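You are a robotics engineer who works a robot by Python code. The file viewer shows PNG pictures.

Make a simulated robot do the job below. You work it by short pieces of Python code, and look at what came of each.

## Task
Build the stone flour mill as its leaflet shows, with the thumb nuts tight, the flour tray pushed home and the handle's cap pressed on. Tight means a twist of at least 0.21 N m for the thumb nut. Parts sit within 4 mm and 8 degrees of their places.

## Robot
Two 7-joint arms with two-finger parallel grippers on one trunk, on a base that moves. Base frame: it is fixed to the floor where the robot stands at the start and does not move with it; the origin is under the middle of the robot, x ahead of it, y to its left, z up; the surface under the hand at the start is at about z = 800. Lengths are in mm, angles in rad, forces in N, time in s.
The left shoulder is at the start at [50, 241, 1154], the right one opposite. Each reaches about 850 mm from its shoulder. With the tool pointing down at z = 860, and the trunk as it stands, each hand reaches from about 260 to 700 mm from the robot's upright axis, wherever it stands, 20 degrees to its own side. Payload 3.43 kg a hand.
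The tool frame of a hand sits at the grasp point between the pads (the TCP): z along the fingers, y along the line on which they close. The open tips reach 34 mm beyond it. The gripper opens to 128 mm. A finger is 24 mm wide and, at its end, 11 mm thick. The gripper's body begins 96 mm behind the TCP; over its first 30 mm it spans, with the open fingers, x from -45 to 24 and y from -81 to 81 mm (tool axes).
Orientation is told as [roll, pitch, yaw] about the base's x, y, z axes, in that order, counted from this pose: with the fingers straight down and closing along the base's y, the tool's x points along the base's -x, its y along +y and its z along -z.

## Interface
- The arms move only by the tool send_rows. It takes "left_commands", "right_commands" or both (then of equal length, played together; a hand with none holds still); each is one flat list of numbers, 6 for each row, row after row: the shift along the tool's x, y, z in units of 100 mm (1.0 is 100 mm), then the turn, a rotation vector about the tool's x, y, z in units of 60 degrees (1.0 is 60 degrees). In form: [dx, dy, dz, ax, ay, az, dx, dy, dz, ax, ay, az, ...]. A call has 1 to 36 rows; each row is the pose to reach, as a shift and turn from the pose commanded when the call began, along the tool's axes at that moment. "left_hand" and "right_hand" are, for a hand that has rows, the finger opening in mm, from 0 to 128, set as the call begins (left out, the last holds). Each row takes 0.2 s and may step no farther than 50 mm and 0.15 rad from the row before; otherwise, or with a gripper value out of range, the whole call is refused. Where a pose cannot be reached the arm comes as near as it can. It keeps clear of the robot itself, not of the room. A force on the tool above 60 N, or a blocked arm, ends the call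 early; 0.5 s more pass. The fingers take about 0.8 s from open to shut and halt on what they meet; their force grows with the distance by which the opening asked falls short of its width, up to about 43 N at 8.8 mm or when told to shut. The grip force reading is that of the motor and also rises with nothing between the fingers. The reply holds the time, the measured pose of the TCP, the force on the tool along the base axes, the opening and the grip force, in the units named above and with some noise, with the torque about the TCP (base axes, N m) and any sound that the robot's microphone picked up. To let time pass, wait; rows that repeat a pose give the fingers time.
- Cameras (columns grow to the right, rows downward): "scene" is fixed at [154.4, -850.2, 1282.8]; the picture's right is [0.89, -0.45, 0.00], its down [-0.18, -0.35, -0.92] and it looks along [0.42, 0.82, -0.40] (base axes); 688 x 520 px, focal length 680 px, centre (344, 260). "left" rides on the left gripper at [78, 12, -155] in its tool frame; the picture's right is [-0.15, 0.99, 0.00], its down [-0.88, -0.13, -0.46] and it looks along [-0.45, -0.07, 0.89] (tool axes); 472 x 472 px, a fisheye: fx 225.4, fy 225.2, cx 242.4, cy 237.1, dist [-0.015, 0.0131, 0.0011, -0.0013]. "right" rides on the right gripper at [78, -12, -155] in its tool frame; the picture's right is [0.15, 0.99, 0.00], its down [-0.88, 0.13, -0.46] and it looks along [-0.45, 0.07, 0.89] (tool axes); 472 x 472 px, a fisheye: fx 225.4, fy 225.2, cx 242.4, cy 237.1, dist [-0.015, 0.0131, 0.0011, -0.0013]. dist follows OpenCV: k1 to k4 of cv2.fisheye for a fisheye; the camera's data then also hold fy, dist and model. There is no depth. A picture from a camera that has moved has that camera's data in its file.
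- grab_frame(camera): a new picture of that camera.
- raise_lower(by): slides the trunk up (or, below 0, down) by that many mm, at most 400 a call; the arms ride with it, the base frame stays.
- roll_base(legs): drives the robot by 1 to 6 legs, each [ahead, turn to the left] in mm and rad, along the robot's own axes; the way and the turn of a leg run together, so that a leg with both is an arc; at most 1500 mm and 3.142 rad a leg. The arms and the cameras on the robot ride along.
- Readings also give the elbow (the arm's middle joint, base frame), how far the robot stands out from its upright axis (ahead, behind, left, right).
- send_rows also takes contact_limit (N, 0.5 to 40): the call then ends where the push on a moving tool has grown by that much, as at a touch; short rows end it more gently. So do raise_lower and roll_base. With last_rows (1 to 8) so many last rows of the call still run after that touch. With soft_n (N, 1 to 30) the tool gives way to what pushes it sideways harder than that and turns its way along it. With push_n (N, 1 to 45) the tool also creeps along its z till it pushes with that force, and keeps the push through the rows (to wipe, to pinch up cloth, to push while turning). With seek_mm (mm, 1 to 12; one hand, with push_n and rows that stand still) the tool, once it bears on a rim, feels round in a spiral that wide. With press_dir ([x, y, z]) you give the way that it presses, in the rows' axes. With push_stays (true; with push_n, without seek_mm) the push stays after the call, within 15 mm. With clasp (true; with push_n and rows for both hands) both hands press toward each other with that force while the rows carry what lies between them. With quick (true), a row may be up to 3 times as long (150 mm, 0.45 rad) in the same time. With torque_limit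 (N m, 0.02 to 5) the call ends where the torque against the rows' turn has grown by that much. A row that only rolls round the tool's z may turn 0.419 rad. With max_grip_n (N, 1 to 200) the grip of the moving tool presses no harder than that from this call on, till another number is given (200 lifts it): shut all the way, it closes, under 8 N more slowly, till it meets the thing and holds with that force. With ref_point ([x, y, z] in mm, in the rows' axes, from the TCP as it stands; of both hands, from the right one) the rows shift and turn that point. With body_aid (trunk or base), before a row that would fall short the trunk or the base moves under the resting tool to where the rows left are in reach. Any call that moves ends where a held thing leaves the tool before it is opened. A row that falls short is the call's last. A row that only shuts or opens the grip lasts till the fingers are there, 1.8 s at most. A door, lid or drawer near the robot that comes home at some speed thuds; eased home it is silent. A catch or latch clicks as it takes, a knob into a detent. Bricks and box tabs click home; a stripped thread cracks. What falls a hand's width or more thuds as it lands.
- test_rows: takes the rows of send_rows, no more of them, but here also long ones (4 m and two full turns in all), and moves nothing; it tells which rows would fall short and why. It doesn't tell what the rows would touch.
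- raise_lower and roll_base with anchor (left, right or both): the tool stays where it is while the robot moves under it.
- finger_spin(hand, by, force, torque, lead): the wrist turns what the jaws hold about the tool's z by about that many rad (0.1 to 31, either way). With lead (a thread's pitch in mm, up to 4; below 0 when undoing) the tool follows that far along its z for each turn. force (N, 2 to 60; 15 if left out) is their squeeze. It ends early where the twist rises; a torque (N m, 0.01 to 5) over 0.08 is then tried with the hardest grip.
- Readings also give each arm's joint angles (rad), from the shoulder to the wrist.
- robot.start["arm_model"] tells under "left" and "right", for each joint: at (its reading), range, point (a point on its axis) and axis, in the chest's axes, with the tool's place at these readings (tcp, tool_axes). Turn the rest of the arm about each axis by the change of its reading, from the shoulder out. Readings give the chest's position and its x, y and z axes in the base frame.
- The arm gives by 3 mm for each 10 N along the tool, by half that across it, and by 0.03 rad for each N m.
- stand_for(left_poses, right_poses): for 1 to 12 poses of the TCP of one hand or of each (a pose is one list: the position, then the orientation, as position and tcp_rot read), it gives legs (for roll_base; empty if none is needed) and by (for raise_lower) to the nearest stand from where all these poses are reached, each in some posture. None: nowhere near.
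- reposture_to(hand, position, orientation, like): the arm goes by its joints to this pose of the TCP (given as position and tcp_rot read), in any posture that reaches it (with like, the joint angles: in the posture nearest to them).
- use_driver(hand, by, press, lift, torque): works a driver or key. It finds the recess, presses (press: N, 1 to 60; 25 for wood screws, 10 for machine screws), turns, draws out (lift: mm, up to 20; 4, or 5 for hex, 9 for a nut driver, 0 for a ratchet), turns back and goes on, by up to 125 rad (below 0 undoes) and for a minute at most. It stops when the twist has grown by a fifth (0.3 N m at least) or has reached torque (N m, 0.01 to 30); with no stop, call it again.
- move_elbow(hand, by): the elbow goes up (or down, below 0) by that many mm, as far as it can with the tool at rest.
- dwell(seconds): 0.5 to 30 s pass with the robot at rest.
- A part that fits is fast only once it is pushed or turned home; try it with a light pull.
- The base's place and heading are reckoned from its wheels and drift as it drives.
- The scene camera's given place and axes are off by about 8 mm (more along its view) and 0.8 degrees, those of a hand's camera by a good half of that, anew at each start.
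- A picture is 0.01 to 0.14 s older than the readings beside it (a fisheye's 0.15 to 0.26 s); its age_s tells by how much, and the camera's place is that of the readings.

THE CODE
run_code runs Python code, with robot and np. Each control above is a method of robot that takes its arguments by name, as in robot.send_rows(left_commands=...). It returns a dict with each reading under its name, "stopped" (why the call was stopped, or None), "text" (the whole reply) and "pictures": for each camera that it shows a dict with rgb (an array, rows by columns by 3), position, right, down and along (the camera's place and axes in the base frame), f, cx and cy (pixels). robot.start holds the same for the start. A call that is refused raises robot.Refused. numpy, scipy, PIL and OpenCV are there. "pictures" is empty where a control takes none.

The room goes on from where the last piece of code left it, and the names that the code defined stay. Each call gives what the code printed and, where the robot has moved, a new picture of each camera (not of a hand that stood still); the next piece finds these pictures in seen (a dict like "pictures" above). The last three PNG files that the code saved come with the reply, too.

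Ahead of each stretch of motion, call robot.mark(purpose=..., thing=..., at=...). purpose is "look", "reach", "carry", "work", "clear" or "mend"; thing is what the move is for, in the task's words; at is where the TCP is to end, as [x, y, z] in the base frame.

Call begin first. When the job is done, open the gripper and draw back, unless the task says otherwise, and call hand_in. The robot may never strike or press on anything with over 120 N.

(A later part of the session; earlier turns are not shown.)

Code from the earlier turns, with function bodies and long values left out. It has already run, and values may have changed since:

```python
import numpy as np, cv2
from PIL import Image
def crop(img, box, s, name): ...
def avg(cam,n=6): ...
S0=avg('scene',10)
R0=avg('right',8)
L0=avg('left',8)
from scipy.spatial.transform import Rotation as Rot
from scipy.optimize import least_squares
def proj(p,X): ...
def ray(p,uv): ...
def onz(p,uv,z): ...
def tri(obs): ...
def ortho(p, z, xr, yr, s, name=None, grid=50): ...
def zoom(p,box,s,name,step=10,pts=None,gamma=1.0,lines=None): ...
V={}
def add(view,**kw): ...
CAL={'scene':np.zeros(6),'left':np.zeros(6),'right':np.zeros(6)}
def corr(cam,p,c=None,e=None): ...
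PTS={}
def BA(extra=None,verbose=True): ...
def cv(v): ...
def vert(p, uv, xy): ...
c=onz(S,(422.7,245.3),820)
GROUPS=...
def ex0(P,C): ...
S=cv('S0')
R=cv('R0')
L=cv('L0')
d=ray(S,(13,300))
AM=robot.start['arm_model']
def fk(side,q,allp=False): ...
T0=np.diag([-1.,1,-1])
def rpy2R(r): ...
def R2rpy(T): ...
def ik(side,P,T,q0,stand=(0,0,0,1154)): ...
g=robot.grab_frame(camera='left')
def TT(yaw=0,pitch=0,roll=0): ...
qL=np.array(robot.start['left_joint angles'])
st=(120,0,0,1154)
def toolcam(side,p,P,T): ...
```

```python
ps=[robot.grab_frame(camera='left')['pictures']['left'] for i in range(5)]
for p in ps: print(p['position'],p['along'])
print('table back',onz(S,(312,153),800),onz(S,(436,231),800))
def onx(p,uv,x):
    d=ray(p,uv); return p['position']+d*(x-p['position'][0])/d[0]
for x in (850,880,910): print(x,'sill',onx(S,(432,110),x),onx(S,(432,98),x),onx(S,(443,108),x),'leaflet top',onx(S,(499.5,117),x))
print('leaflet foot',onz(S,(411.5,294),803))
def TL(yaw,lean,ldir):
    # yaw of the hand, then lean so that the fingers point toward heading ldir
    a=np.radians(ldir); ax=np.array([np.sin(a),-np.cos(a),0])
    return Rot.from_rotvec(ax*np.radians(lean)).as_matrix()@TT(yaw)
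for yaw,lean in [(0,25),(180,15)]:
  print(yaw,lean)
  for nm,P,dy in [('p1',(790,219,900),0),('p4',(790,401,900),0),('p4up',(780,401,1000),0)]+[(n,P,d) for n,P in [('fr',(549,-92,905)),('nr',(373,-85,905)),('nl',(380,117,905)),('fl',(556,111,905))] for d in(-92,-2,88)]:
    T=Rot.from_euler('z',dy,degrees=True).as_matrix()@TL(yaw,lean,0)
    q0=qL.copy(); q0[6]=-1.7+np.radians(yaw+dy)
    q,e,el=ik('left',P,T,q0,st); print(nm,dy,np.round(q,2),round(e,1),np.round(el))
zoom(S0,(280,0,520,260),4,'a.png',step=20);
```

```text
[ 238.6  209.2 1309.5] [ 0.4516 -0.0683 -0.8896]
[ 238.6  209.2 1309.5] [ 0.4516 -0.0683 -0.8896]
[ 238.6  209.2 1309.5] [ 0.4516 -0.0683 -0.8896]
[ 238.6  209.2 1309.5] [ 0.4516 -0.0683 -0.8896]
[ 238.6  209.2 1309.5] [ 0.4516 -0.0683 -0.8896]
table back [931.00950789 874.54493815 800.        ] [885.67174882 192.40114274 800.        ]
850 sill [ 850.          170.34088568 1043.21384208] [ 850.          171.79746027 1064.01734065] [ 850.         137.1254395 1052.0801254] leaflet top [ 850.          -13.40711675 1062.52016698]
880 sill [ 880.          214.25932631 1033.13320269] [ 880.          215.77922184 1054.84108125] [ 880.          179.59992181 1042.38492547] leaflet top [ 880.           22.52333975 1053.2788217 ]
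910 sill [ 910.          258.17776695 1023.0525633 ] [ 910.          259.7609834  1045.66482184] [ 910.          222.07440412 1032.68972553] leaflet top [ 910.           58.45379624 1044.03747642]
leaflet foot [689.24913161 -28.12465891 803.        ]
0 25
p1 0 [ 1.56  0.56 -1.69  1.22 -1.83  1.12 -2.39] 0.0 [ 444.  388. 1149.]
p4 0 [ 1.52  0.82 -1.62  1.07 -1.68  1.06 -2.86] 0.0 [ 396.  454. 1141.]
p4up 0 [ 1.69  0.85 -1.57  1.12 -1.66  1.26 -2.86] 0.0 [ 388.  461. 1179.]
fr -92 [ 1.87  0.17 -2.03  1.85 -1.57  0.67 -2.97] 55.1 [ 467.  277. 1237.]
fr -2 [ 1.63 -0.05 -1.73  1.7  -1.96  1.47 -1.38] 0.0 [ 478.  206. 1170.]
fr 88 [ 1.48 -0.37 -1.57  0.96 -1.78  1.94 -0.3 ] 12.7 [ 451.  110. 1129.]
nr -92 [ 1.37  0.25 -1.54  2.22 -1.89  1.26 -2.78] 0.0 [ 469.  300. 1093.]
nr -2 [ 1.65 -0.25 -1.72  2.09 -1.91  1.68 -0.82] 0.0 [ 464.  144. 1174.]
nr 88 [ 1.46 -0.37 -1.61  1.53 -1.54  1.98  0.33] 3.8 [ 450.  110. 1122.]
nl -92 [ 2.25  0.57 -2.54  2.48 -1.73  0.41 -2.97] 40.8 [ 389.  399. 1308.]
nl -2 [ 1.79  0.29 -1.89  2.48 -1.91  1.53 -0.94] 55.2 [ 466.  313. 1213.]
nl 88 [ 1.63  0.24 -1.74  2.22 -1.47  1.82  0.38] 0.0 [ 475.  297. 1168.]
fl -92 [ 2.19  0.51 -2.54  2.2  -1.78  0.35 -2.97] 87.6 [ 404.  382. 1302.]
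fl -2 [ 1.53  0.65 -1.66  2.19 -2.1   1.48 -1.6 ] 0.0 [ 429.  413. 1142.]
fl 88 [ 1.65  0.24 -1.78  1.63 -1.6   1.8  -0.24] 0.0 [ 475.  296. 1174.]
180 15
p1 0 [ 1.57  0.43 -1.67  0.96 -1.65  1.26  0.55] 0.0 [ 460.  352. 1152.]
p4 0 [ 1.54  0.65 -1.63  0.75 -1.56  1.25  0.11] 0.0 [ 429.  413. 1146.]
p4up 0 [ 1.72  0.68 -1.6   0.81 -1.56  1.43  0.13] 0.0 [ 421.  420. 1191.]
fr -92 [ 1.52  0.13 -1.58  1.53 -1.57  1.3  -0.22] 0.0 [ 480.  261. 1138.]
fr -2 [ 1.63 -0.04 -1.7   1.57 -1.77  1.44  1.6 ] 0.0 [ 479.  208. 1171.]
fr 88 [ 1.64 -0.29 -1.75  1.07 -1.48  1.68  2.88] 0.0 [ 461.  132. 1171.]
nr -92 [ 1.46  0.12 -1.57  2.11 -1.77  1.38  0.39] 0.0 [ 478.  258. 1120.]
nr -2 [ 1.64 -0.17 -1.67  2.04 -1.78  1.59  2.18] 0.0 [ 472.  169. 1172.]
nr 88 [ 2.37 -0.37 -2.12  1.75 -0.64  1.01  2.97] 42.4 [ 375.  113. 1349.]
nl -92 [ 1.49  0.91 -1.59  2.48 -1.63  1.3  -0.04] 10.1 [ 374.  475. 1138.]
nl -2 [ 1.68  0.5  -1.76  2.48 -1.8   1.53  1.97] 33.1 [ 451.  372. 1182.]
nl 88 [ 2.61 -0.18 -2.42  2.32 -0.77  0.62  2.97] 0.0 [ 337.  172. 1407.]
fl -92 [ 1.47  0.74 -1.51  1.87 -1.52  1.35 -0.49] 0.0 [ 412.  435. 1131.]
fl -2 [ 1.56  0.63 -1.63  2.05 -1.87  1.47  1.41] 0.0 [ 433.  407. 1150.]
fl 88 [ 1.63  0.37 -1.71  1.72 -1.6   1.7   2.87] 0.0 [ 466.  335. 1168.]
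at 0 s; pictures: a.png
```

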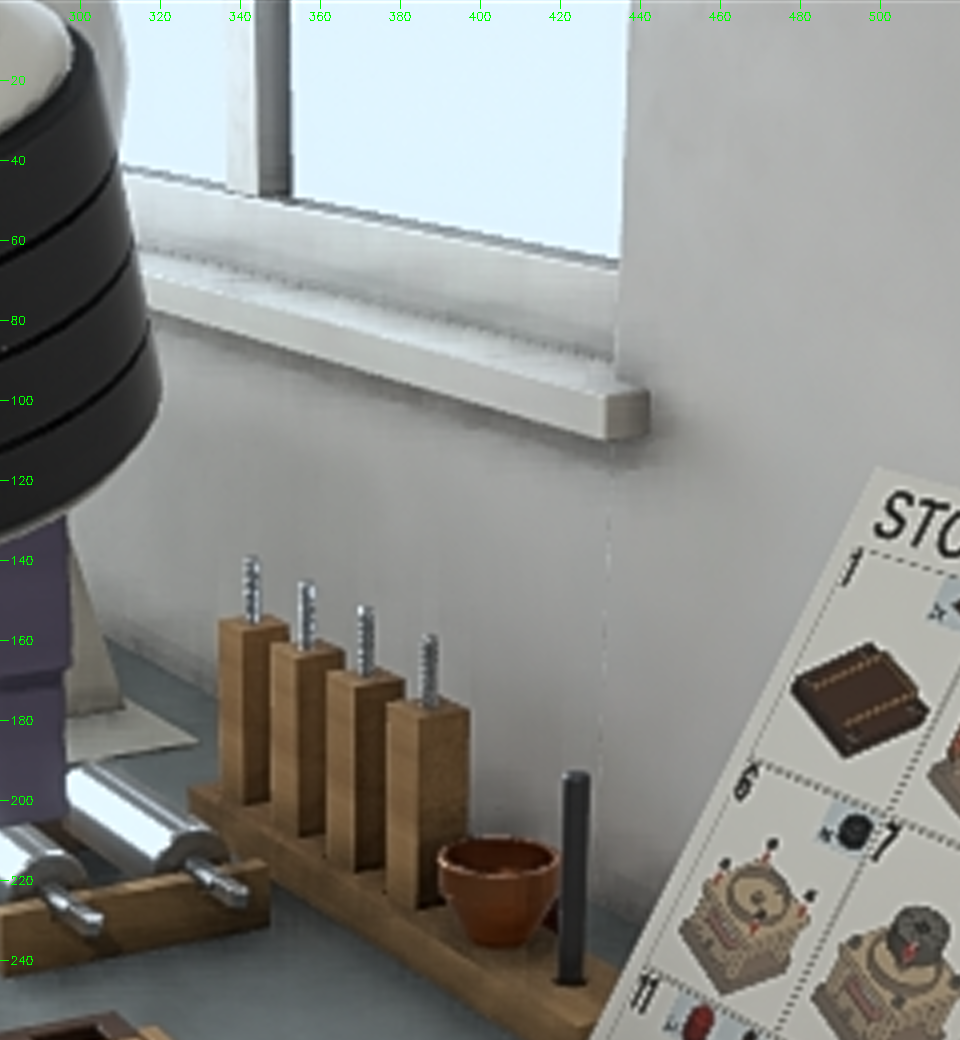

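```python
from scipy.spatial.transform import Slerp
import json
ST={'r':robot.start}
CMD={}
def meas(side,r=None):
    r=r or ST['r']; return np.array(r[side+'_position'],float),rpy2R(r[side+'_tcp_rot'])
def show(r,sides=('left','right')):
    ST['r']=r
    print('t',r.get('time'),'stopped:',r.get('stopped'))
    for s in sides:
        if s+'_position' in r:
            print(s,r[s+'_position'],'rpy',np.round(np.degrees(r[s+'_tcp_rot']),1),'F',r[s+'_contact_force'],'M',r[s+'_torque'],'gap',r[s+'_finger_gap'],'grip',r[s+'_grip_force'],'q',np.round(r[s+'_joint angles'],2))
    known=('time','left_','right_','trunk','robot x','stands out','chest')
    for l in r['text'].split('\n'):
        if not l.startswith(known): print('  >',l)
def dense(P0,T0_,wps,rad=40):
    Ps=[np.array(P0,float)]+[np.array(w[0],float) for w in wps]; Ts=[T0_]+[w[1] for w in wps]
    n=len(Ps); pts=[]; us=[]
    L=[np.linalg.norm(Ps[i+1]-Ps[i]) for i in range(n-1)]
    fr=lambda i,r:min(0.5,r/max(L[i],1e-6))
    rr=[0]+[(wps[i-1][2] if len(wps[i-1])>2 else rad) for i in range(1,n-1)]+[0]
    for i in range(n-1):
        a=fr(i,rr[i]) if i>0 else 0; b=fr(i,rr[i+1]) if i<n-2 else 0
        for t in np.linspace(a,1-b,30): pts.append(Ps[i]+(Ps[i+1]-Ps[i])*t); us.append(i+t)
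        if i<n-2:
            c=fr(i+1,rr[i+1]); A=Ps[i]+(Ps[i+1]-Ps[i])*(1-b); C=Ps[i+1]+(Ps[i+2]-Ps[i+1])*c
            for t in np.linspace(0,1,16)[1:-1]:
                pts.append((1-t)**2*A+2*t*(1-t)*Ps[i+1]+t*t*C); us.append((1-t)**2*(i+1-b)+2*t*(1-t)*(i+1)+t*t*(i+1+c))
    return np.array(pts),np.clip(us,0,n-1),Slerp(np.arange(n),Rot.from_matrix(Ts))
def plan(P0,T0_,wps,v=40,w=0.125,n=None,rad=40):
    pts,us,sl=dense(P0,T0_,wps,rad); Rs=sl(us)
    dp=np.linalg.norm(np.diff(pts,axis=0),axis=1); da=(Rs[1:]*Rs[:-1].inv()).magnitude()
    c=np.concatenate([[0],np.cumsum(np.maximum(dp/v,da/w)+1e-9)])
    need=int(np.ceil(c[-1]+(1.2 if c[-1]>1 else 0)))
    N=max(n or 0,need,1)
    sp=np.minimum(1,np.minimum(np.arange(N)+0.8,N-np.arange(N)-0.3)/2.0); s=np.cumsum(sp)/sp.sum()*c[-1]
    P=np.stack([np.interp(s,c,pts[:,k]) for k in range(3)],1); T=sl(np.clip(np.interp(s,c,us),0,len(wps))).as_matrix()
    return list(zip(P,T))
def torows(P0,T0_,poses):
    out=[]; prev=np.zeros(3)
    for P,T in poses:
        rv=Rot.from_matrix(T0_.T@T).as_rotvec(); a=np.linalg.norm(rv)
        if a>1e-6:
            alt=rv*(1-2*np.pi/a)
            if np.linalg.norm(alt-prev)<np.linalg.norm(rv-prev): rv=alt
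        prev=rv
        out+=list(T0_.T@(P-P0)/100)+list(rv/np.radians(60))
    return [round(float(x),5) for x in out]
def go(left=None,right=None,lh=None,rh=None,v=40,w=0.125,rad=40,test=False,hold=0,quiet=False,**kw):
    W={s:x for s,x in(('left',left),('right',right)) if x is not None}
    N=max(len(plan(*CMD[s],x,v,w,rad=rad)) for s,x in W.items())
    args={}
    for s,x in W.items():
        ps=plan(*CMD[s],x,v,w,N,rad); ps+=[ps[-1]]*hold
        args[s+'_commands']=torows(*CMD[s],ps)
    if test:
        print(N,'rows;',robot.test_rows(**args)['text']); return
    if lh is not None: args['left_hand']=lh
    if rh is not None: args['right_hand']=rh
    r=robot.send_rows(**args,**kw)
    for s,x in W.items():
        if r['stopped'] or any(k in kw for k in('push_n','soft_n','seek_mm')): CMD[s]=meas(s,r)
        else:
            CMD[s]=(np.array(x[-1][0],float),x[-1][1])
            P,T=meas(s,r)
            if not quiet: print(s,'err',np.round(P-CMD[s][0],1),np.round(np.degrees(Rot.from_matrix(T@CMD[s][1].T).as_rotvec()),2))
    if quiet: ST['r']=r
    else: show(r,tuple(W))
    return r
def grip(side,g,n=1,**kw):
    r=robot.send_rows(**{side+'_commands':[0.0]*6*n,side+'_hand':g},**kw); show(r,(side,)); return r
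robot.mark(purpose='reach',thing='posts',at=[435,199,1155])
r=robot.roll_base(legs=[[120,0]]); show(r); print(r['text'])
for s in('left','right'): CMD[s]=meas(s)
for s in('left','right'):
    p=robot.grab_frame(camera=s)['pictures'][s]; q=toolcam(s,p,*meas(s)); print(s,p['position'],[np.round(q[k],4) for k in('position','right','down','along')])
```

```text
t 1.5 stopped: None
left [433.2, 198.1, 1154.4] rpy [ 0.   0.1 -0.1] F [0.8, -1.0, 0.6] M [0.01, 0.02, 0.01] gap 128.1 grip 0.0 q [ 2.01  0.83 -1.22  2.02 -0.96  2.   -1.76]
right [549.4, -90.3, 1063.5] rpy [ 0.1 -0.1  0. ] F [0.9, -0.4, 0.4] M [0.0, 0.0, -0.01] gap 128.3 grip 0.2 q [ 1.74  0.45 -1.32  1.69 -1.37  1.87 -1.85]
time: 1.5
left_position: [433.2, 198.1, 1154.4]
left_tcp_rot: [0.0, 0.001, -0.001]
left_contact_force: [0.8, -1.0, 0.6]
left_torque: [0.01, 0.02, 0.01]
left_finger_gap: 128.1
left_grip_force: 0.0
left_joint angles: [2.009, 0.833, -1.222, 2.021, -0.962, 2.004, -1.761]
left_elbow: [368.4, 458.5, 1256.0]
right_position: [549.4, -90.3, 1063.5]
right_tcp_rot: [0.001, -0.002, 0.0]
right_contact_force: [0.9, -0.4, 0.4]
right_torque: [0.0, 0.0, -0.01]
right_finger_gap: 128.3
right_grip_force: 0.2
right_joint angles: [1.744, 0.449, -1.321, 1.689, -1.372, 1.871, -1.854]
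right_elbow: [448.7, -359.0, 1210.4]
trunk travel left (down, up): [-325.0, 76.0]
robot x, y, heading: [117.7, -0.6, 0.004]
stands out: [476.0, 280.0, 524.0, 423.0]
chest position: [118.0, 0.2, 1154.2]
chest axes: [[1.0, -0.0006, -0.0005], [0.0006, 1.0, 0.0], [0.0005, 0.0, 1.0]]
left [ 357.5  208.8 1308.7] [array([  75.8649,   10.6243, -154.2242]), array([-1.450e-01,  9.893e-01, -2.000e-04]), array([-0.8802, -0.1292, -0.4567]), array([-0.4519, -0.0659,  0.8896])]
right [ 471.4 -101.9 1220.6] [array([  77.6856,  -11.4427, -157.2672]), array([0.1481, 0.989 , 0.0011]), array([-0.8809,  0.1324, -0.4544]), array([-0.4495,  0.0663,  0.8909])]
at 2 s; pictures: scene, right, left
```

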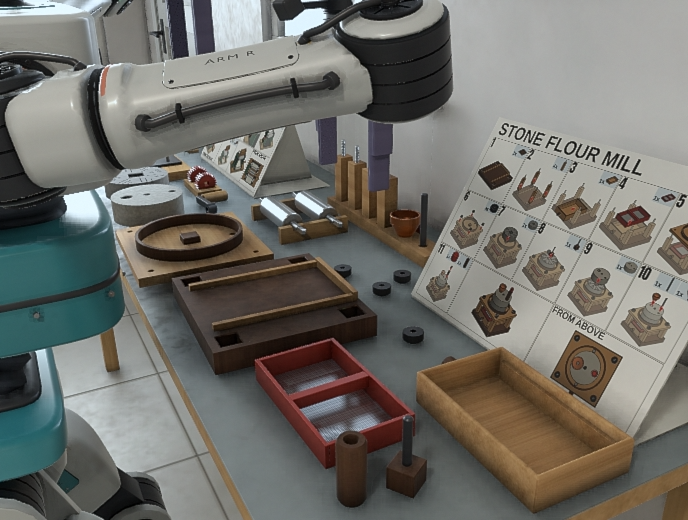

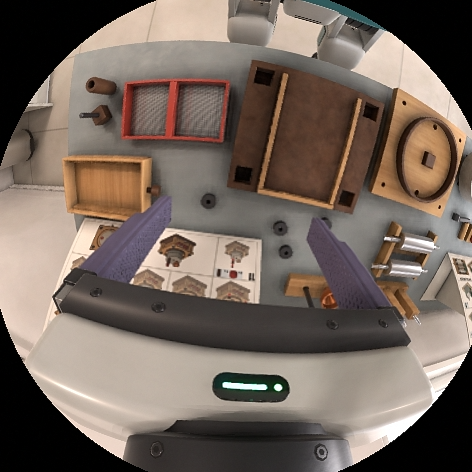

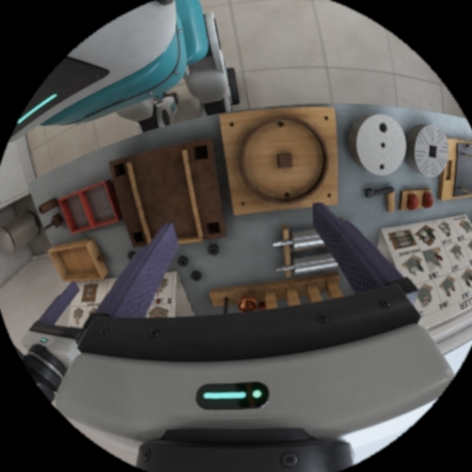

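```python
NOM={'left':(np.array([77.6,11.5,-155.]),None),'right':(np.array([77.6,-11.5,-155.]),None)}
def snap(name,cam,n=5):
    p=avg(cam,n); V[name]=(cam,p)
    if cam!='scene': p['tcp']=meas(cam); p['cmd']=CMD[cam]; p['sig']=[.7,.7,.7,.001,.001,.001]
    return p
R1=snap('R1','right',8); L1=snap('L1','left',8)
R0['sig']=[1.5,1.5,.7,.001,.001,.003]; L0['sig']=[1.5,1.5,.7,.001,.001,.003]
def blob(view,X,rad,dark=True,s=4,frac=0.5,ret=False):
    p=cv(view); xs=np.arange(-rad,rad+1e-6,1/s); A,B=np.meshgrid(xs,xs,indexing='ij')
    X=np.array(X,float)
    for it in range(4):
        P=np.stack([X[0]+A,X[1]+B,np.full_like(A,X[2])],-1); uv=proj(p,P).astype(np.float32)
        g=cv2.remap(p['rgb'].astype(np.float32).mean(2),uv[...,0],uv[...,1],cv2.INTER_CUBIC)
        if not dark: g=-g
        rr=np.hypot(A,B); bg=np.median(g[(rr>rad*0.8)&(rr<=rad)]); lo=np.percentile(g[rr<rad*.8],2)
        wgt=np.clip((bg-g)/(bg-lo+1e-6)-0.3,0,0.4)*(rr<rad)
        X=X+[(wgt*A).sum()/wgt.sum(),(wgt*B).sum()/wgt.sum(),0]
    uv=proj(p,X)
    return (tuple(uv)+(0.25,),X,2*np.sqrt((wgt/0.4).sum()/s/s/np.pi)) if ret else tuple(uv)+(0.25,)
PTS['D_fl']=PTS['D_fr']+PTS['D_nl']-PTS['D_nr']
for v,ks in {'R0':['D_nr','D_fr','D_nl','D_fl'],'L0':['D_nr','D_fr','D_nl','Rc','Rh','Rf'],'S0':['D_nr','D_fr','D_nl'],'R1':['D_nr','D_fr','D_nl','D_fl'],'L1':['D_nr','D_fr','D_nl','Rc','Rh','Rf']}.items():
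    for k in ks:
        uv,X,d=blob(v,PTS[k],{'Rf':18,'Rc':13,'Rh':13}.get(k,11),ret=True); print(v,k,np.round(uv[:2],1),np.round(X,1),round(d,1)); add(v,**{k:uv})
zoom(R1,(215,50,400,270),6,'a.png',gamma=0.7)
zoom(L1,(195,265,355,320),8,'b.png',gamma=0.8)
zoom(R1,(55,70,235,230),7,'c.png',gamma=0.8);
```

```text
R0 D_nr [392.2 157.2] [333.4 189.7 834.6] 9.5
R0 D_fr [364.9 236. ] [509.6 185.3 834.6] 8.9
R0 D_nl [447.6 185.2] [338.9 390.3 834.5] 8.7
R0 D_fl [421.5 248.7] [515.  385.9 834.6] 8.3
L0 D_nr [239.9 177.7] [332.7 189.9 834.6] 8.1
L0 D_fr [249.3 249.4] [510.2 185.2 834.6] 8.9
L0 D_nl [329.7 170.4] [339.1 390.5 834.5] 8.4
L0 Rc [381.3 194.8] [399.8 516.5 861. ] 10.7
L0 Rh [378.6 214.5] [450.1 513.3 861. ] 11.8
L0 Rf [383.1 178.4] [359.7 519.5 861. ] 19.7
S0 D_nr [150.5 270.3] [333.3 189.7 834.6] 8.6
S0 D_fr [255.2 251.1] [509.3 185.  834.6] 8.5
S0 D_nl [129.5 231. ] [338.9 389.7 834.5] 9.0
R1 D_nr [403.8 102.6] [333.5 189.6 834.6] 9.3
R1 D_fr [382.8 184.1] [510.2 184.5 834.6] 9.0
R1 D_nl [459.6 140. ] [339.3 390.6 834.5] 8.9
R1 D_fl [439.1 206.6] [515.4 385.8 834.6] 9.4
L1 D_nr [231.3 124. ] [334.2 190.6 834.6] 8.3
L1 D_fr [242.4 203.2] [509.1 186.9 834.6] 8.5
L1 D_nl [325.8 117.6] [339.  390.9 834.5] 8.2
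L1 Rc [382.6 144.8] [399.3 517.3 861. ] 10.7
L1 Rh [381.4 166.4] [449.2 513.8 861. ] 11.2
L1 Rf [382.6 127.3] [359.3 519.2 861. ] 20.0
at 2 s; pictures: a.png, b.png, c.png
```

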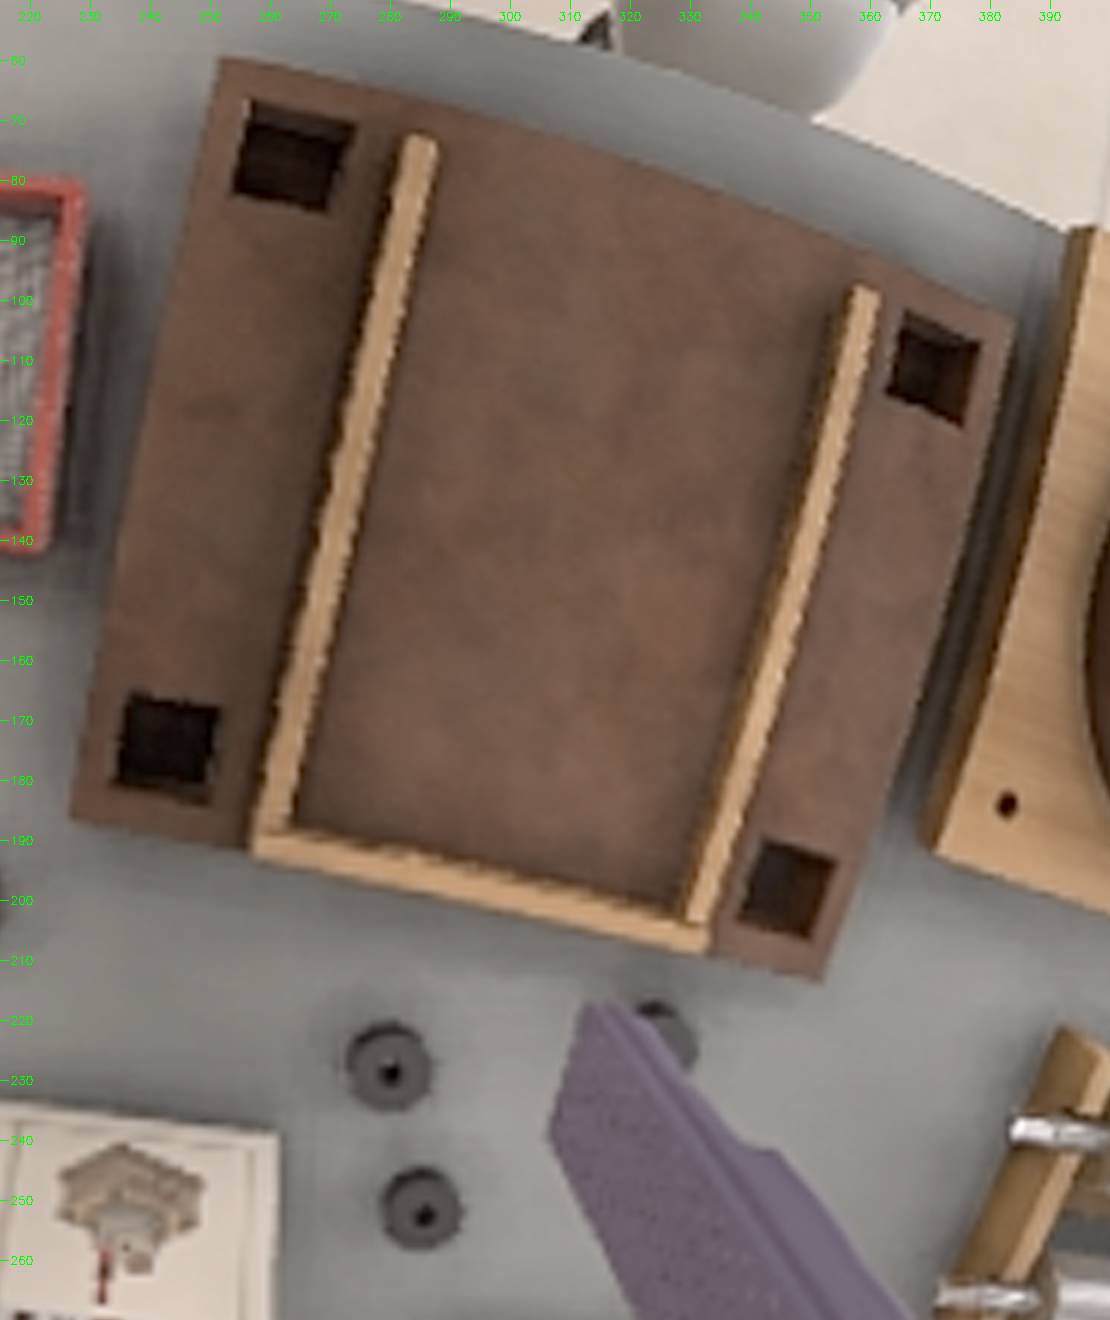

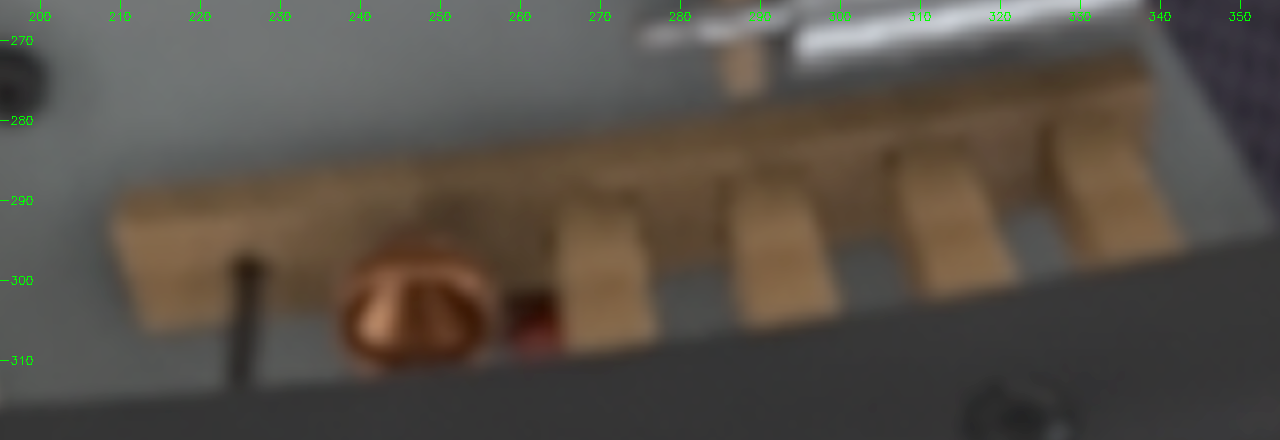

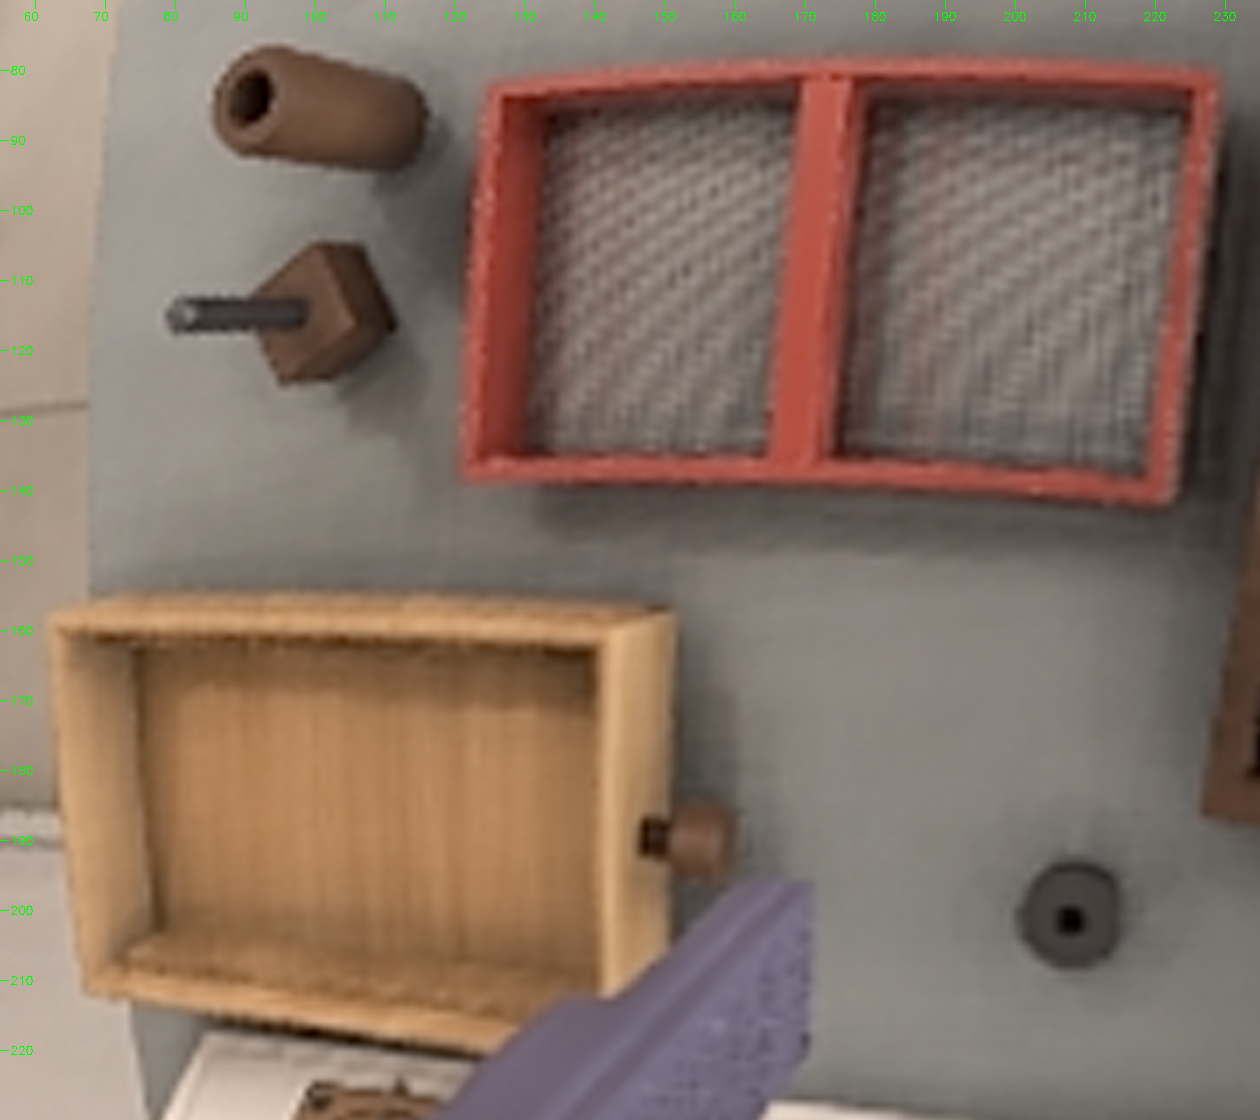

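```python
add('R1',S_nr=(263.5,76.2),S_fr=(242.9,174.7),S_nl=(370.6,111.6),S_fl=(346,198),B_nr=(251.8,59.3),B_fr=(226.5,186.5),B_fl=(352.2,213.7),B_nl=(384.5,103.5),
 N2=(280.3,228.8),N3=(285.8,252.5),N4=(208,201.3),G=(90.9,84),SP=(81.1,115.1),V_nr=(125,82),V_nl=(229.4,80.7),V_fl=(222.7,142.1),V_fr=(120.9,138.7),T_nr=(61.9,158.1),T_fr=(67.1,212))
BA(ex0)
def nomcam(side):
    sg=1 if side=='left' else -1
    al=np.array([-0.4515,-0.0670*sg,0.8897]); ri=np.array([-0.1470*sg,0.9891,0.0]); al/=np.linalg.norm(al); ri-=al*(ri@al); ri/=np.linalg.norm(ri)
    p=dict(V['L1' if side=='left' else 'R1'][1]); p.update(position=np.array([77.6,11.5*sg,-155.]),right=ri,along=al,down=np.cross(al,ri)); return p
ims=[]
for side,p in(('left',L1),('right',R1)):
    q=corr(side,nomcam(side))
    for sg in(-1,1):
        ln=[proj(q,[[12,sg*64,-20],[12,sg*64,34],[-12,sg*64,34],[-12,sg*64,-20]]),proj(q,[[12,sg*64,34],[12,sg*75,34],[12,sg*75,0]])]
        c=proj(q,[0,sg*68,30]).astype(int)
        ims.append(zoom(p,(c[0]-35,c[1]-25,c[0]+35,c[1]+40),9,None,lines=ln,gamma=0.7))
Image.fromarray(np.vstack([np.hstack(ims[:2]),np.hstack(ims[2:])])).save('a.png')
```

```text
cost 38.24782645112844 292
scene [ 1.4  3.8 12.7] [ 0.34 -0.19  0.66] sd [3.3 3.3 6.3] [0.1  0.17 0.12]
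left [ 0.7 -1.  -3.6] [ 0.44 -0.14  0.26] sd [2.6 2.4 3.1] [0.21 0.2  0.2 ]
right [-1.3  0.8 -0.1] [-0.2  -0.08 -0.24] sd [2.4 2.3 2.8] [0.15 0.13 0.17]
B_fl [584.7 133.1 834.6] [3.  2.8 3.7]
B_fr [ 575.2 -116.9  834.5] [2.8 2.6 3.7]
B_nl [354.7 142.8 834.7] [2.6 2.8 3.7]
B_nr [ 345.4 -108.4  834.6] [2.5 2.5 3.6]
Bc [412.  693.  855.7] [3.7 7.3 4.3]
D_fl [514.6 386.9 833.6] [3.1 3.9 3.7]
D_fr [509.3 185.8 833.6] [2.8 2.8 3.7]
D_nl [338.3 391.3 833.6] [2.9 3.7 3.7]
D_nr [332.8 190.2 833.6] [2.7 2.8 3.7]
F_f [501.1 286.2 833.7] [2.9 3.3 3.7]
F_n [346.  290.5 833.6] [2.8 3.3 3.7]
G [ 398.3 -379.   869.8] [2.6 3.5 3.5]
K1 [ 434.8 -383.1  825.4] [2.6 3.6 3.7]
K2 [ 451.7 -407.2  825.7] [2.6 3.7 3.7]
K3 [ 475.8 -393.1  825.6] [2.7 3.6 3.7]
K4 [ 459.1 -368.8  825.4] [2.6 3.5 3.7]
N1 [627.1  91.4 815.3] [3.1 2.8 3.8]
N2 [ 6.500e+02 -2.000e-01  8.153e+02] [3.1 2.6 3.8]
N3 [703.   24.2 815.3] [3.4 2.7 3.8]
N4 [ 614.2 -149.1  815.3] [2.9 2.7 3.8]
Rc [399.3 517.8 860.5] [3.1 4.8 3.8]
Rf [359.2 520.2 860.4] [3.1 4.8 3.8]
Rh [449.4 514.2 860.5] [3.2 4.7 3.8]
SP [ 455.4 -387.8  879.8] [2.6 3.6 3.5]
S_fl [556.1 110.3 834.8] [2.9 2.7 3.7]
S_fr [549.3 -91.6 834.6] [2.7 2.6 3.7]
S_nl [380.2 117.  834.5] [2.6 2.6 3.7]
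S_nr [372.9 -84.9 834.5] [2.5 2.5 3.7]
T_fl [ 664.5 -273.9  840.9] [3.2 3.3 3.7]
T_fr [ 664.6 -478.5  840.9] [3.3 4.2 3.7]
T_nr [ 540.4 -476.   841.2] [2.8 4.1 3.7]
V_fl [ 498.9 -134.6  828.9] [2.6 2.6 3.7]
V_fr [ 503.6 -327.9  829. ] [2.6 3.3 3.7]
V_nl [ 388.1 -138.6  828.9] [2.5 2.6 3.7]
V_nr [ 394.3 -330.3  829.2] [2.5 3.3 3.7]
R0 {'V_nr': [0.7, -0.1], 'V_nl': [-0.6, 0.9]}
S0 {'S_fl': [0.5, 0.8]}
at 2 s; pictures: a.png
```

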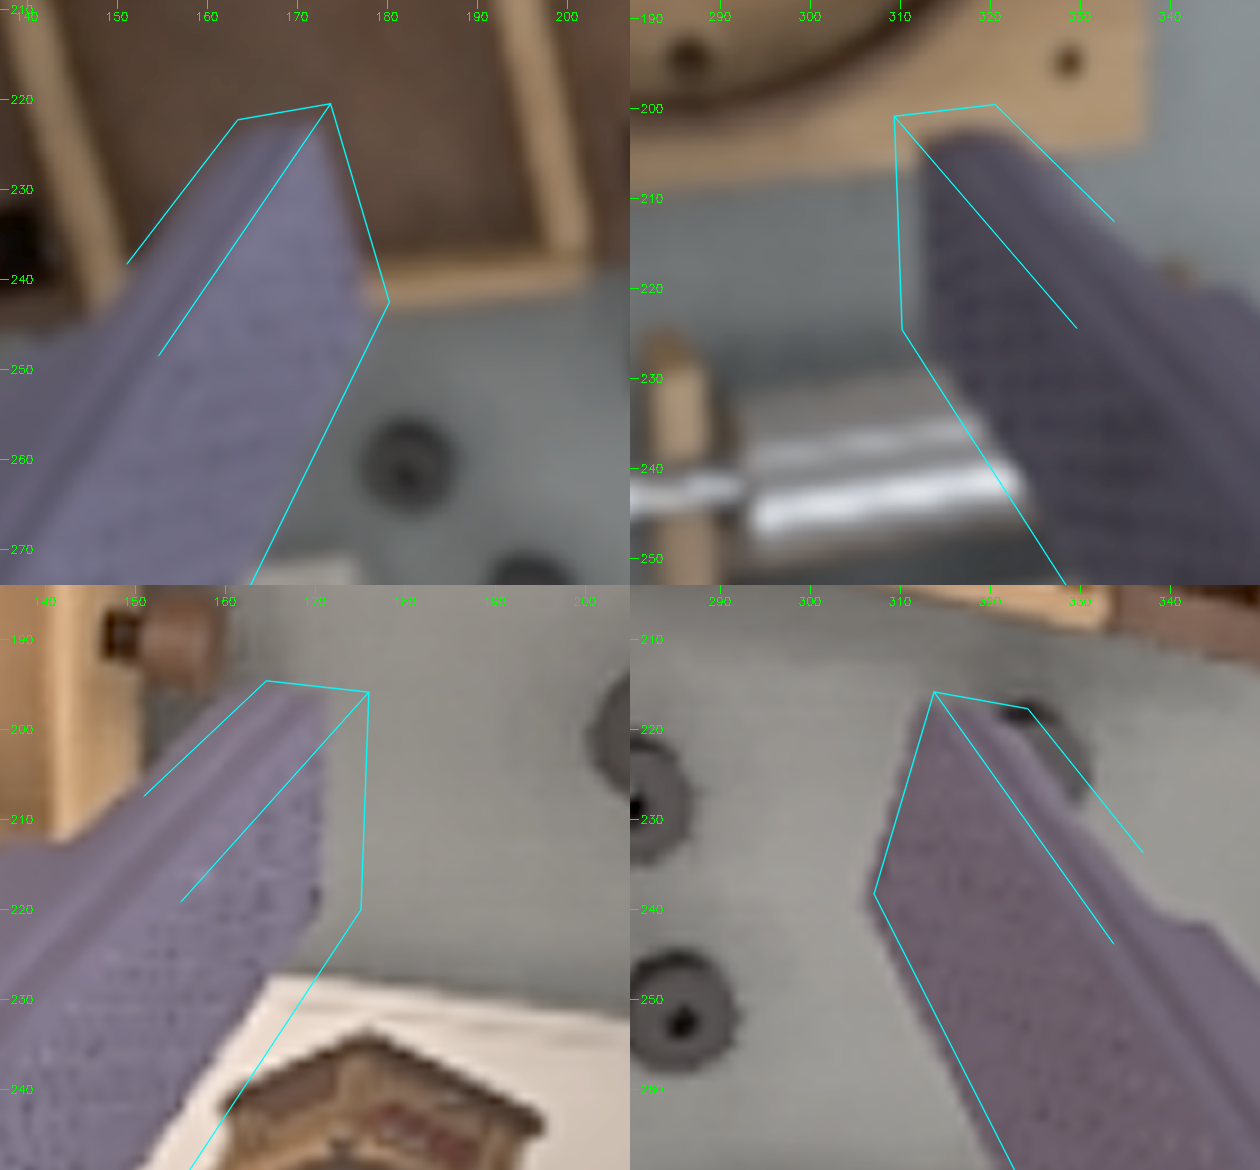

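```python
FING={'left':{(12,-1):(172.3,222.3),(-12,-1):(178.5,243.5),(12,1):(312.2,203.5),(-12,1):(313,226)},
      'right':{(12,-1):(171,195.5),(-12,-1):(170.7,219.3),(12,1):(313,216.8),(-12,1):(306.2,239)}}
NC={s:nomcam(s) for s in('left','right')}
def fing_res(C):
    def res(hg,zt):
        r=[]
        for s in('left','right'):
            q=corr(s,NC[s],C[s]); ks=list(FING[s])
            r.append((proj(q,[[k[0],k[1]*hg,zt] for k in ks])-np.array([FING[s][k] for k in ks])).ravel()/0.8)
        return np.concatenate(r+[[(hg-64.3)/1.0,(zt-33)/1.5]])
    r0=res(64.3,33); J=np.stack([res(65.3,33)-r0,res(64.3,34)-r0],1); d=np.linalg.lstsq(J,-r0,rcond=None)[0]
    fing_res.d=d
    return list(r0+J@d)
def ex1(P,C): return ex0(P,C)+fing_res(C)
BA(ex1); print(np.round(fing_res(CAL),1),fing_res.d)
S=cv('S0')
for uv,top,stt in [((384.5,227.5),(384.8,179.8),(387.3,158.5)),((369,218.3),(369,171.7),(371.3,151.3)),((354.5,209.2),(354.5,164.3),(356.6,145)),((340.8,201.2),(340.8,157.5),(342.9,138.9))]:
    c=onz(S,uv,821); print(c,vert(S,top,c),vert(S,stt,c+[13,13,0]))
TP=TL(0,20,0)
go(left=[((640,219,1100),TL(0,15,0)),((760,219,1005),TP)],right=[((548,-374,1010),TT(90))],test=True)
```

```text
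cost 42.302046984424216 310
scene [ 2.5  1.7 18.9] [ 0.33 -0.36  0.57] sd [2.4 2.5 4.1] [0.1  0.13 0.11]
left [-0.3 -2.3 -2.9] [ 0.4  -0.02  0.1 ] sd [0.8 1.  2.3] [0.17 0.18 0.16]
right [1.  1.1 0.3] [-0.19 -0.   -0.43] sd [0.6 0.9 2.1] [0.15 0.12 0.13]
B_fl [582.9 134.2 836.5] [1.5 1.3 2.6]
B_fr [ 574.4 -114.4  836.4] [1.4 1.  2.6]
B_nl [354.3 143.  836.6] [1.3 1.4 2.6]
B_nr [ 345.8 -106.7  836.5] [1.3 1.  2.5]
Bc [409.4 690.2 857.4] [2.3 5.5 3.4]
D_fl [512.4 386.  835.6] [1.6 2.1 2.6]
D_fr [507.8 186.2 835.6] [1.3 1.1 2.6]
D_nl [337.2 389.9 835.5] [1.6 1.9 2.6]
D_nr [332.3 190.  835.6] [1.3 1.2 2.5]
F_f [499.3 286.  835.6] [1.6 1.7 2.6]
F_n [345.1 289.7 835.6] [1.5 1.6 2.6]
G [ 399.4 -375.7  871.5] [1.4 1.9 2.5]
K1 [ 435.7 -379.6  827.4] [1.5 1.9 2.6]
K2 [ 452.6 -403.5  827.8] [1.5 2.  2.6]
K3 [ 476.5 -389.4  827.7] [1.5 2.  2.6]
K4 [ 459.8 -365.3  827.4] [1.5 1.9 2.6]
N1 [625.3  92.9 817.3] [1.7 1.3 2.7]
N2 [648.3   1.9 817.4] [1.7 1.1 2.7]
N3 [700.9  26.3 817.4] [1.9 1.2 2.7]
N4 [ 613.3 -146.2  817.3] [1.6 1.1 2.7]
Rc [397.3 515.8 862.2] [1.8 2.9 2.8]
Rf [357.4 518.  862.2] [1.8 2.9 2.8]
Rh [447.2 512.5 862.2] [1.8 2.9 2.8]
SP [ 456.2 -384.2  881.5] [1.5 1.9 2.5]
S_fl [554.6 111.4 836.7] [1.5 1.2 2.6]
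S_fr [548.6 -89.3 836.5] [1.4 1.  2.6]
S_nl [379.7 117.5 836.4] [1.3 1.1 2.5]
S_nr [373.1 -83.2 836.4] [1.2 0.9 2.5]
T_fl [ 663.7 -270.2  842.8] [1.8 1.7 2.6]
T_fr [ 664.5 -473.6  842.9] [2.  2.4 2.6]
T_nr [ 541.  -471.5  843.2] [1.7 2.3 2.6]
V_fl [ 498.6 -132.3  830.9] [1.3 1.  2.6]
V_fr [ 503.9 -324.4  831. ] [1.4 1.7 2.6]
V_nl [ 388.4 -136.6  830.8] [1.3 1.1 2.6]
V_nr [ 395.2 -327.2  831.1] [1.4 1.7 2.6]
R0 {'V_nl': [-0.6, 0.9]}
S0 {'S_fl': [0.5, 0.8]}
[-0.1 -0.2  0.4  1.  -0.2 -1.3 -0.4  0.3  0.4  0.1 -0.1  0.7  0.1 -0.4
  0.1  0.   1.2 -0.1] [ 1.16883877 -0.11917065]
[777.18668443 214.37527411 821.        ] 915.0153675618453 950.6490776872135
[776.38995211 274.11952819 821.        ] 915.8541016468773 951.2996864499071
[777.03540174 336.99526266 821.        ] 915.5086337901614 950.3381948727742
[775.87238509 397.41034787 821.        ] 915.831178157883 950.6308314535554
14 rows; right hand would fall short: row 8, 9, 10, 11, 12, 13, 14 (row 8: joint 7 at its end (1 is at the shoulder); short by 10.0 mm and 0.052 rad; another posture of the arm reaches the last pose; with body_aid the robot looks for a place from which the rows are in reach)
at 2 s; pictures: scene
```

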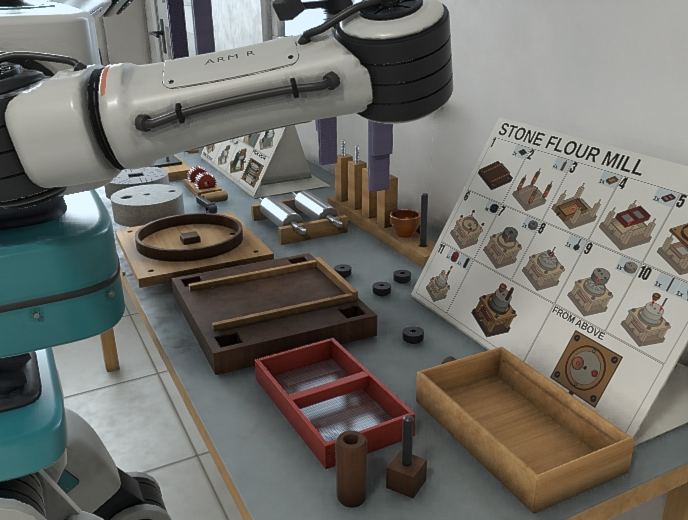

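```python
Lw=[((640,226,1100),TL(0,15,0)),((757,227,1003),TP)]; Rw=[((545,-372,1010),TT(-90))]
go(left=Lw,right=Rw,test=True)
robot.mark(purpose='reach',thing='first post',at=[790,227,900])
go(left=Lw,right=Rw,lh=46,rh=36)
L2=snap('L2','left',8); R2=snap('R2','right',6)
zoom(L2,(140,130,400,310),5,'a.png',gamma=0.8);
```

```text
14 rows; every row is in reach
left err [0.7 0.  0.9] [-0.22 -0.05 -0.31]
right err [ 0.7  0.2 -0.5] [-0.11  0.29  0.05]
t 4.8 stopped: None
left [757.7, 227.0, 1003.9] rpy [ -0.2 -20.1  -0.2] F [-0.5, 0.5, -0.1] M [0.0, -0.02, 0.0] gap 46.0 grip 0.0 q [ 1.77  0.6  -1.67  1.27 -1.64  1.35 -2.46]
right [545.7, -371.8, 1009.5] rpy [ -0.3  -0.1 -90. ] F [-0.5, -0.2, 0.1] M [0.02, 0.01, 0.0] gap 36.2 grip 0.1 q [ 1.79  1.2  -1.54  1.8  -1.44  1.78 -0.96]
  > left joints allow a turn about the tool's z of: [0.524, -5.411]
  > right joints allow a turn about the tool's z of: [3.84, -1.92]
at 5 s; pictures: scene, right, left, a.png
```

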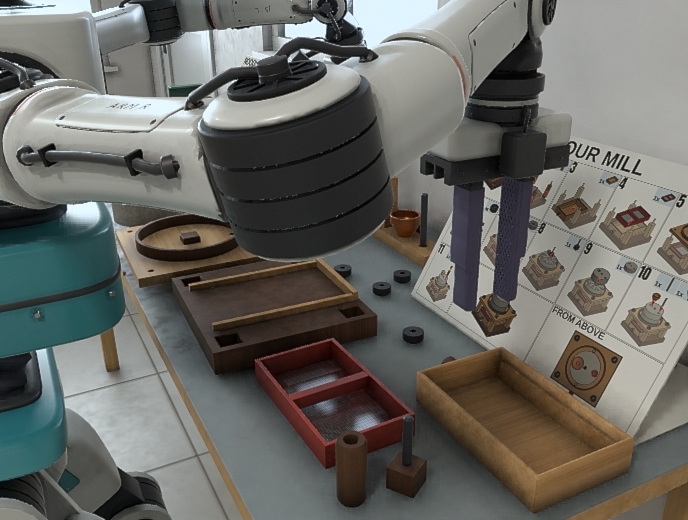

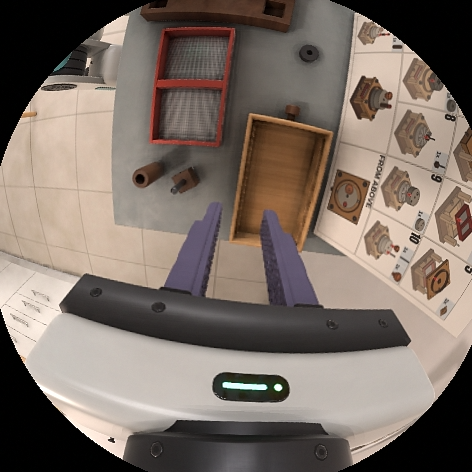

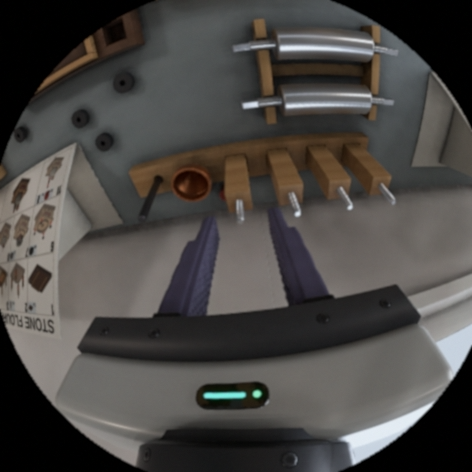

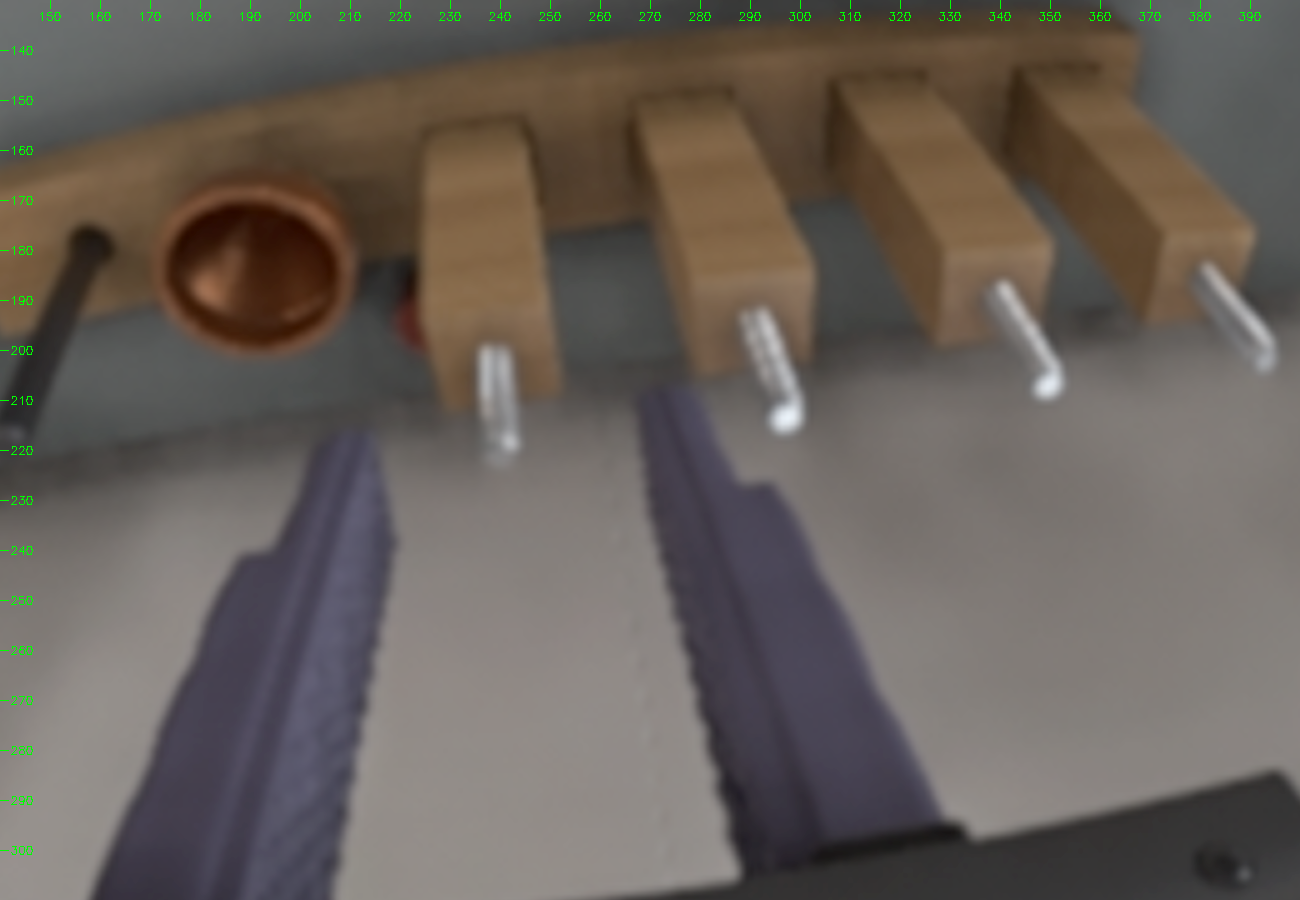

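```python
add('L2',Q1=(240,219.5,.7),Q2=(297.3,213,.7),Q3=(349.5,206.3,.7),Q4=(393,200.8,.7),P2nr=(278.5,186.3,.6),P2nl=(302.8,183,.6),P2fr=(280,205,.6),P3nr=(329,180,.6),P3nl=(350.8,177.5,.6),P3fr=(327,199.3,.6),
  P4nr=(372.8,176.5,.6),P4nl=(391,174.8,.6),P4fr=(368,195,.6),P1fr=(228.5,212.5,.6))
add('S0',Q1=(387.3,159.3),Q2=(371.3,152),Q3=(356.6,145.7),Q4=(342.9,139.6),P2nr=(369,171.7),P3nr=(354.5,164.3),P4nr=(340.8,157.5),P2nl=(361.7,167.9),P3nl=(347.8,161),P4nl=(334.6,154.7),
  P1fr=(397.3,177.3),P2fr=(381,169.5),P3fr=(366,162.3),P4fr=(352,155.6))
def zp(view,box,s,name,**kw):
    p=cv(view); return zoom(p,box,s,name,pts=proj(p,np.array(list(PTS.values()))),**kw)
zp('L2',(5,10,170,165),7,'a.png',gamma=0.7)
zp('R2',(120,0,345,255),5,'b.png',gamma=0.7)
zoom(R2,(320,10,472,310),4.5,'c.png',step=0);
```

```text
at 5 s; pictures: a.png, b.png, c.png
```

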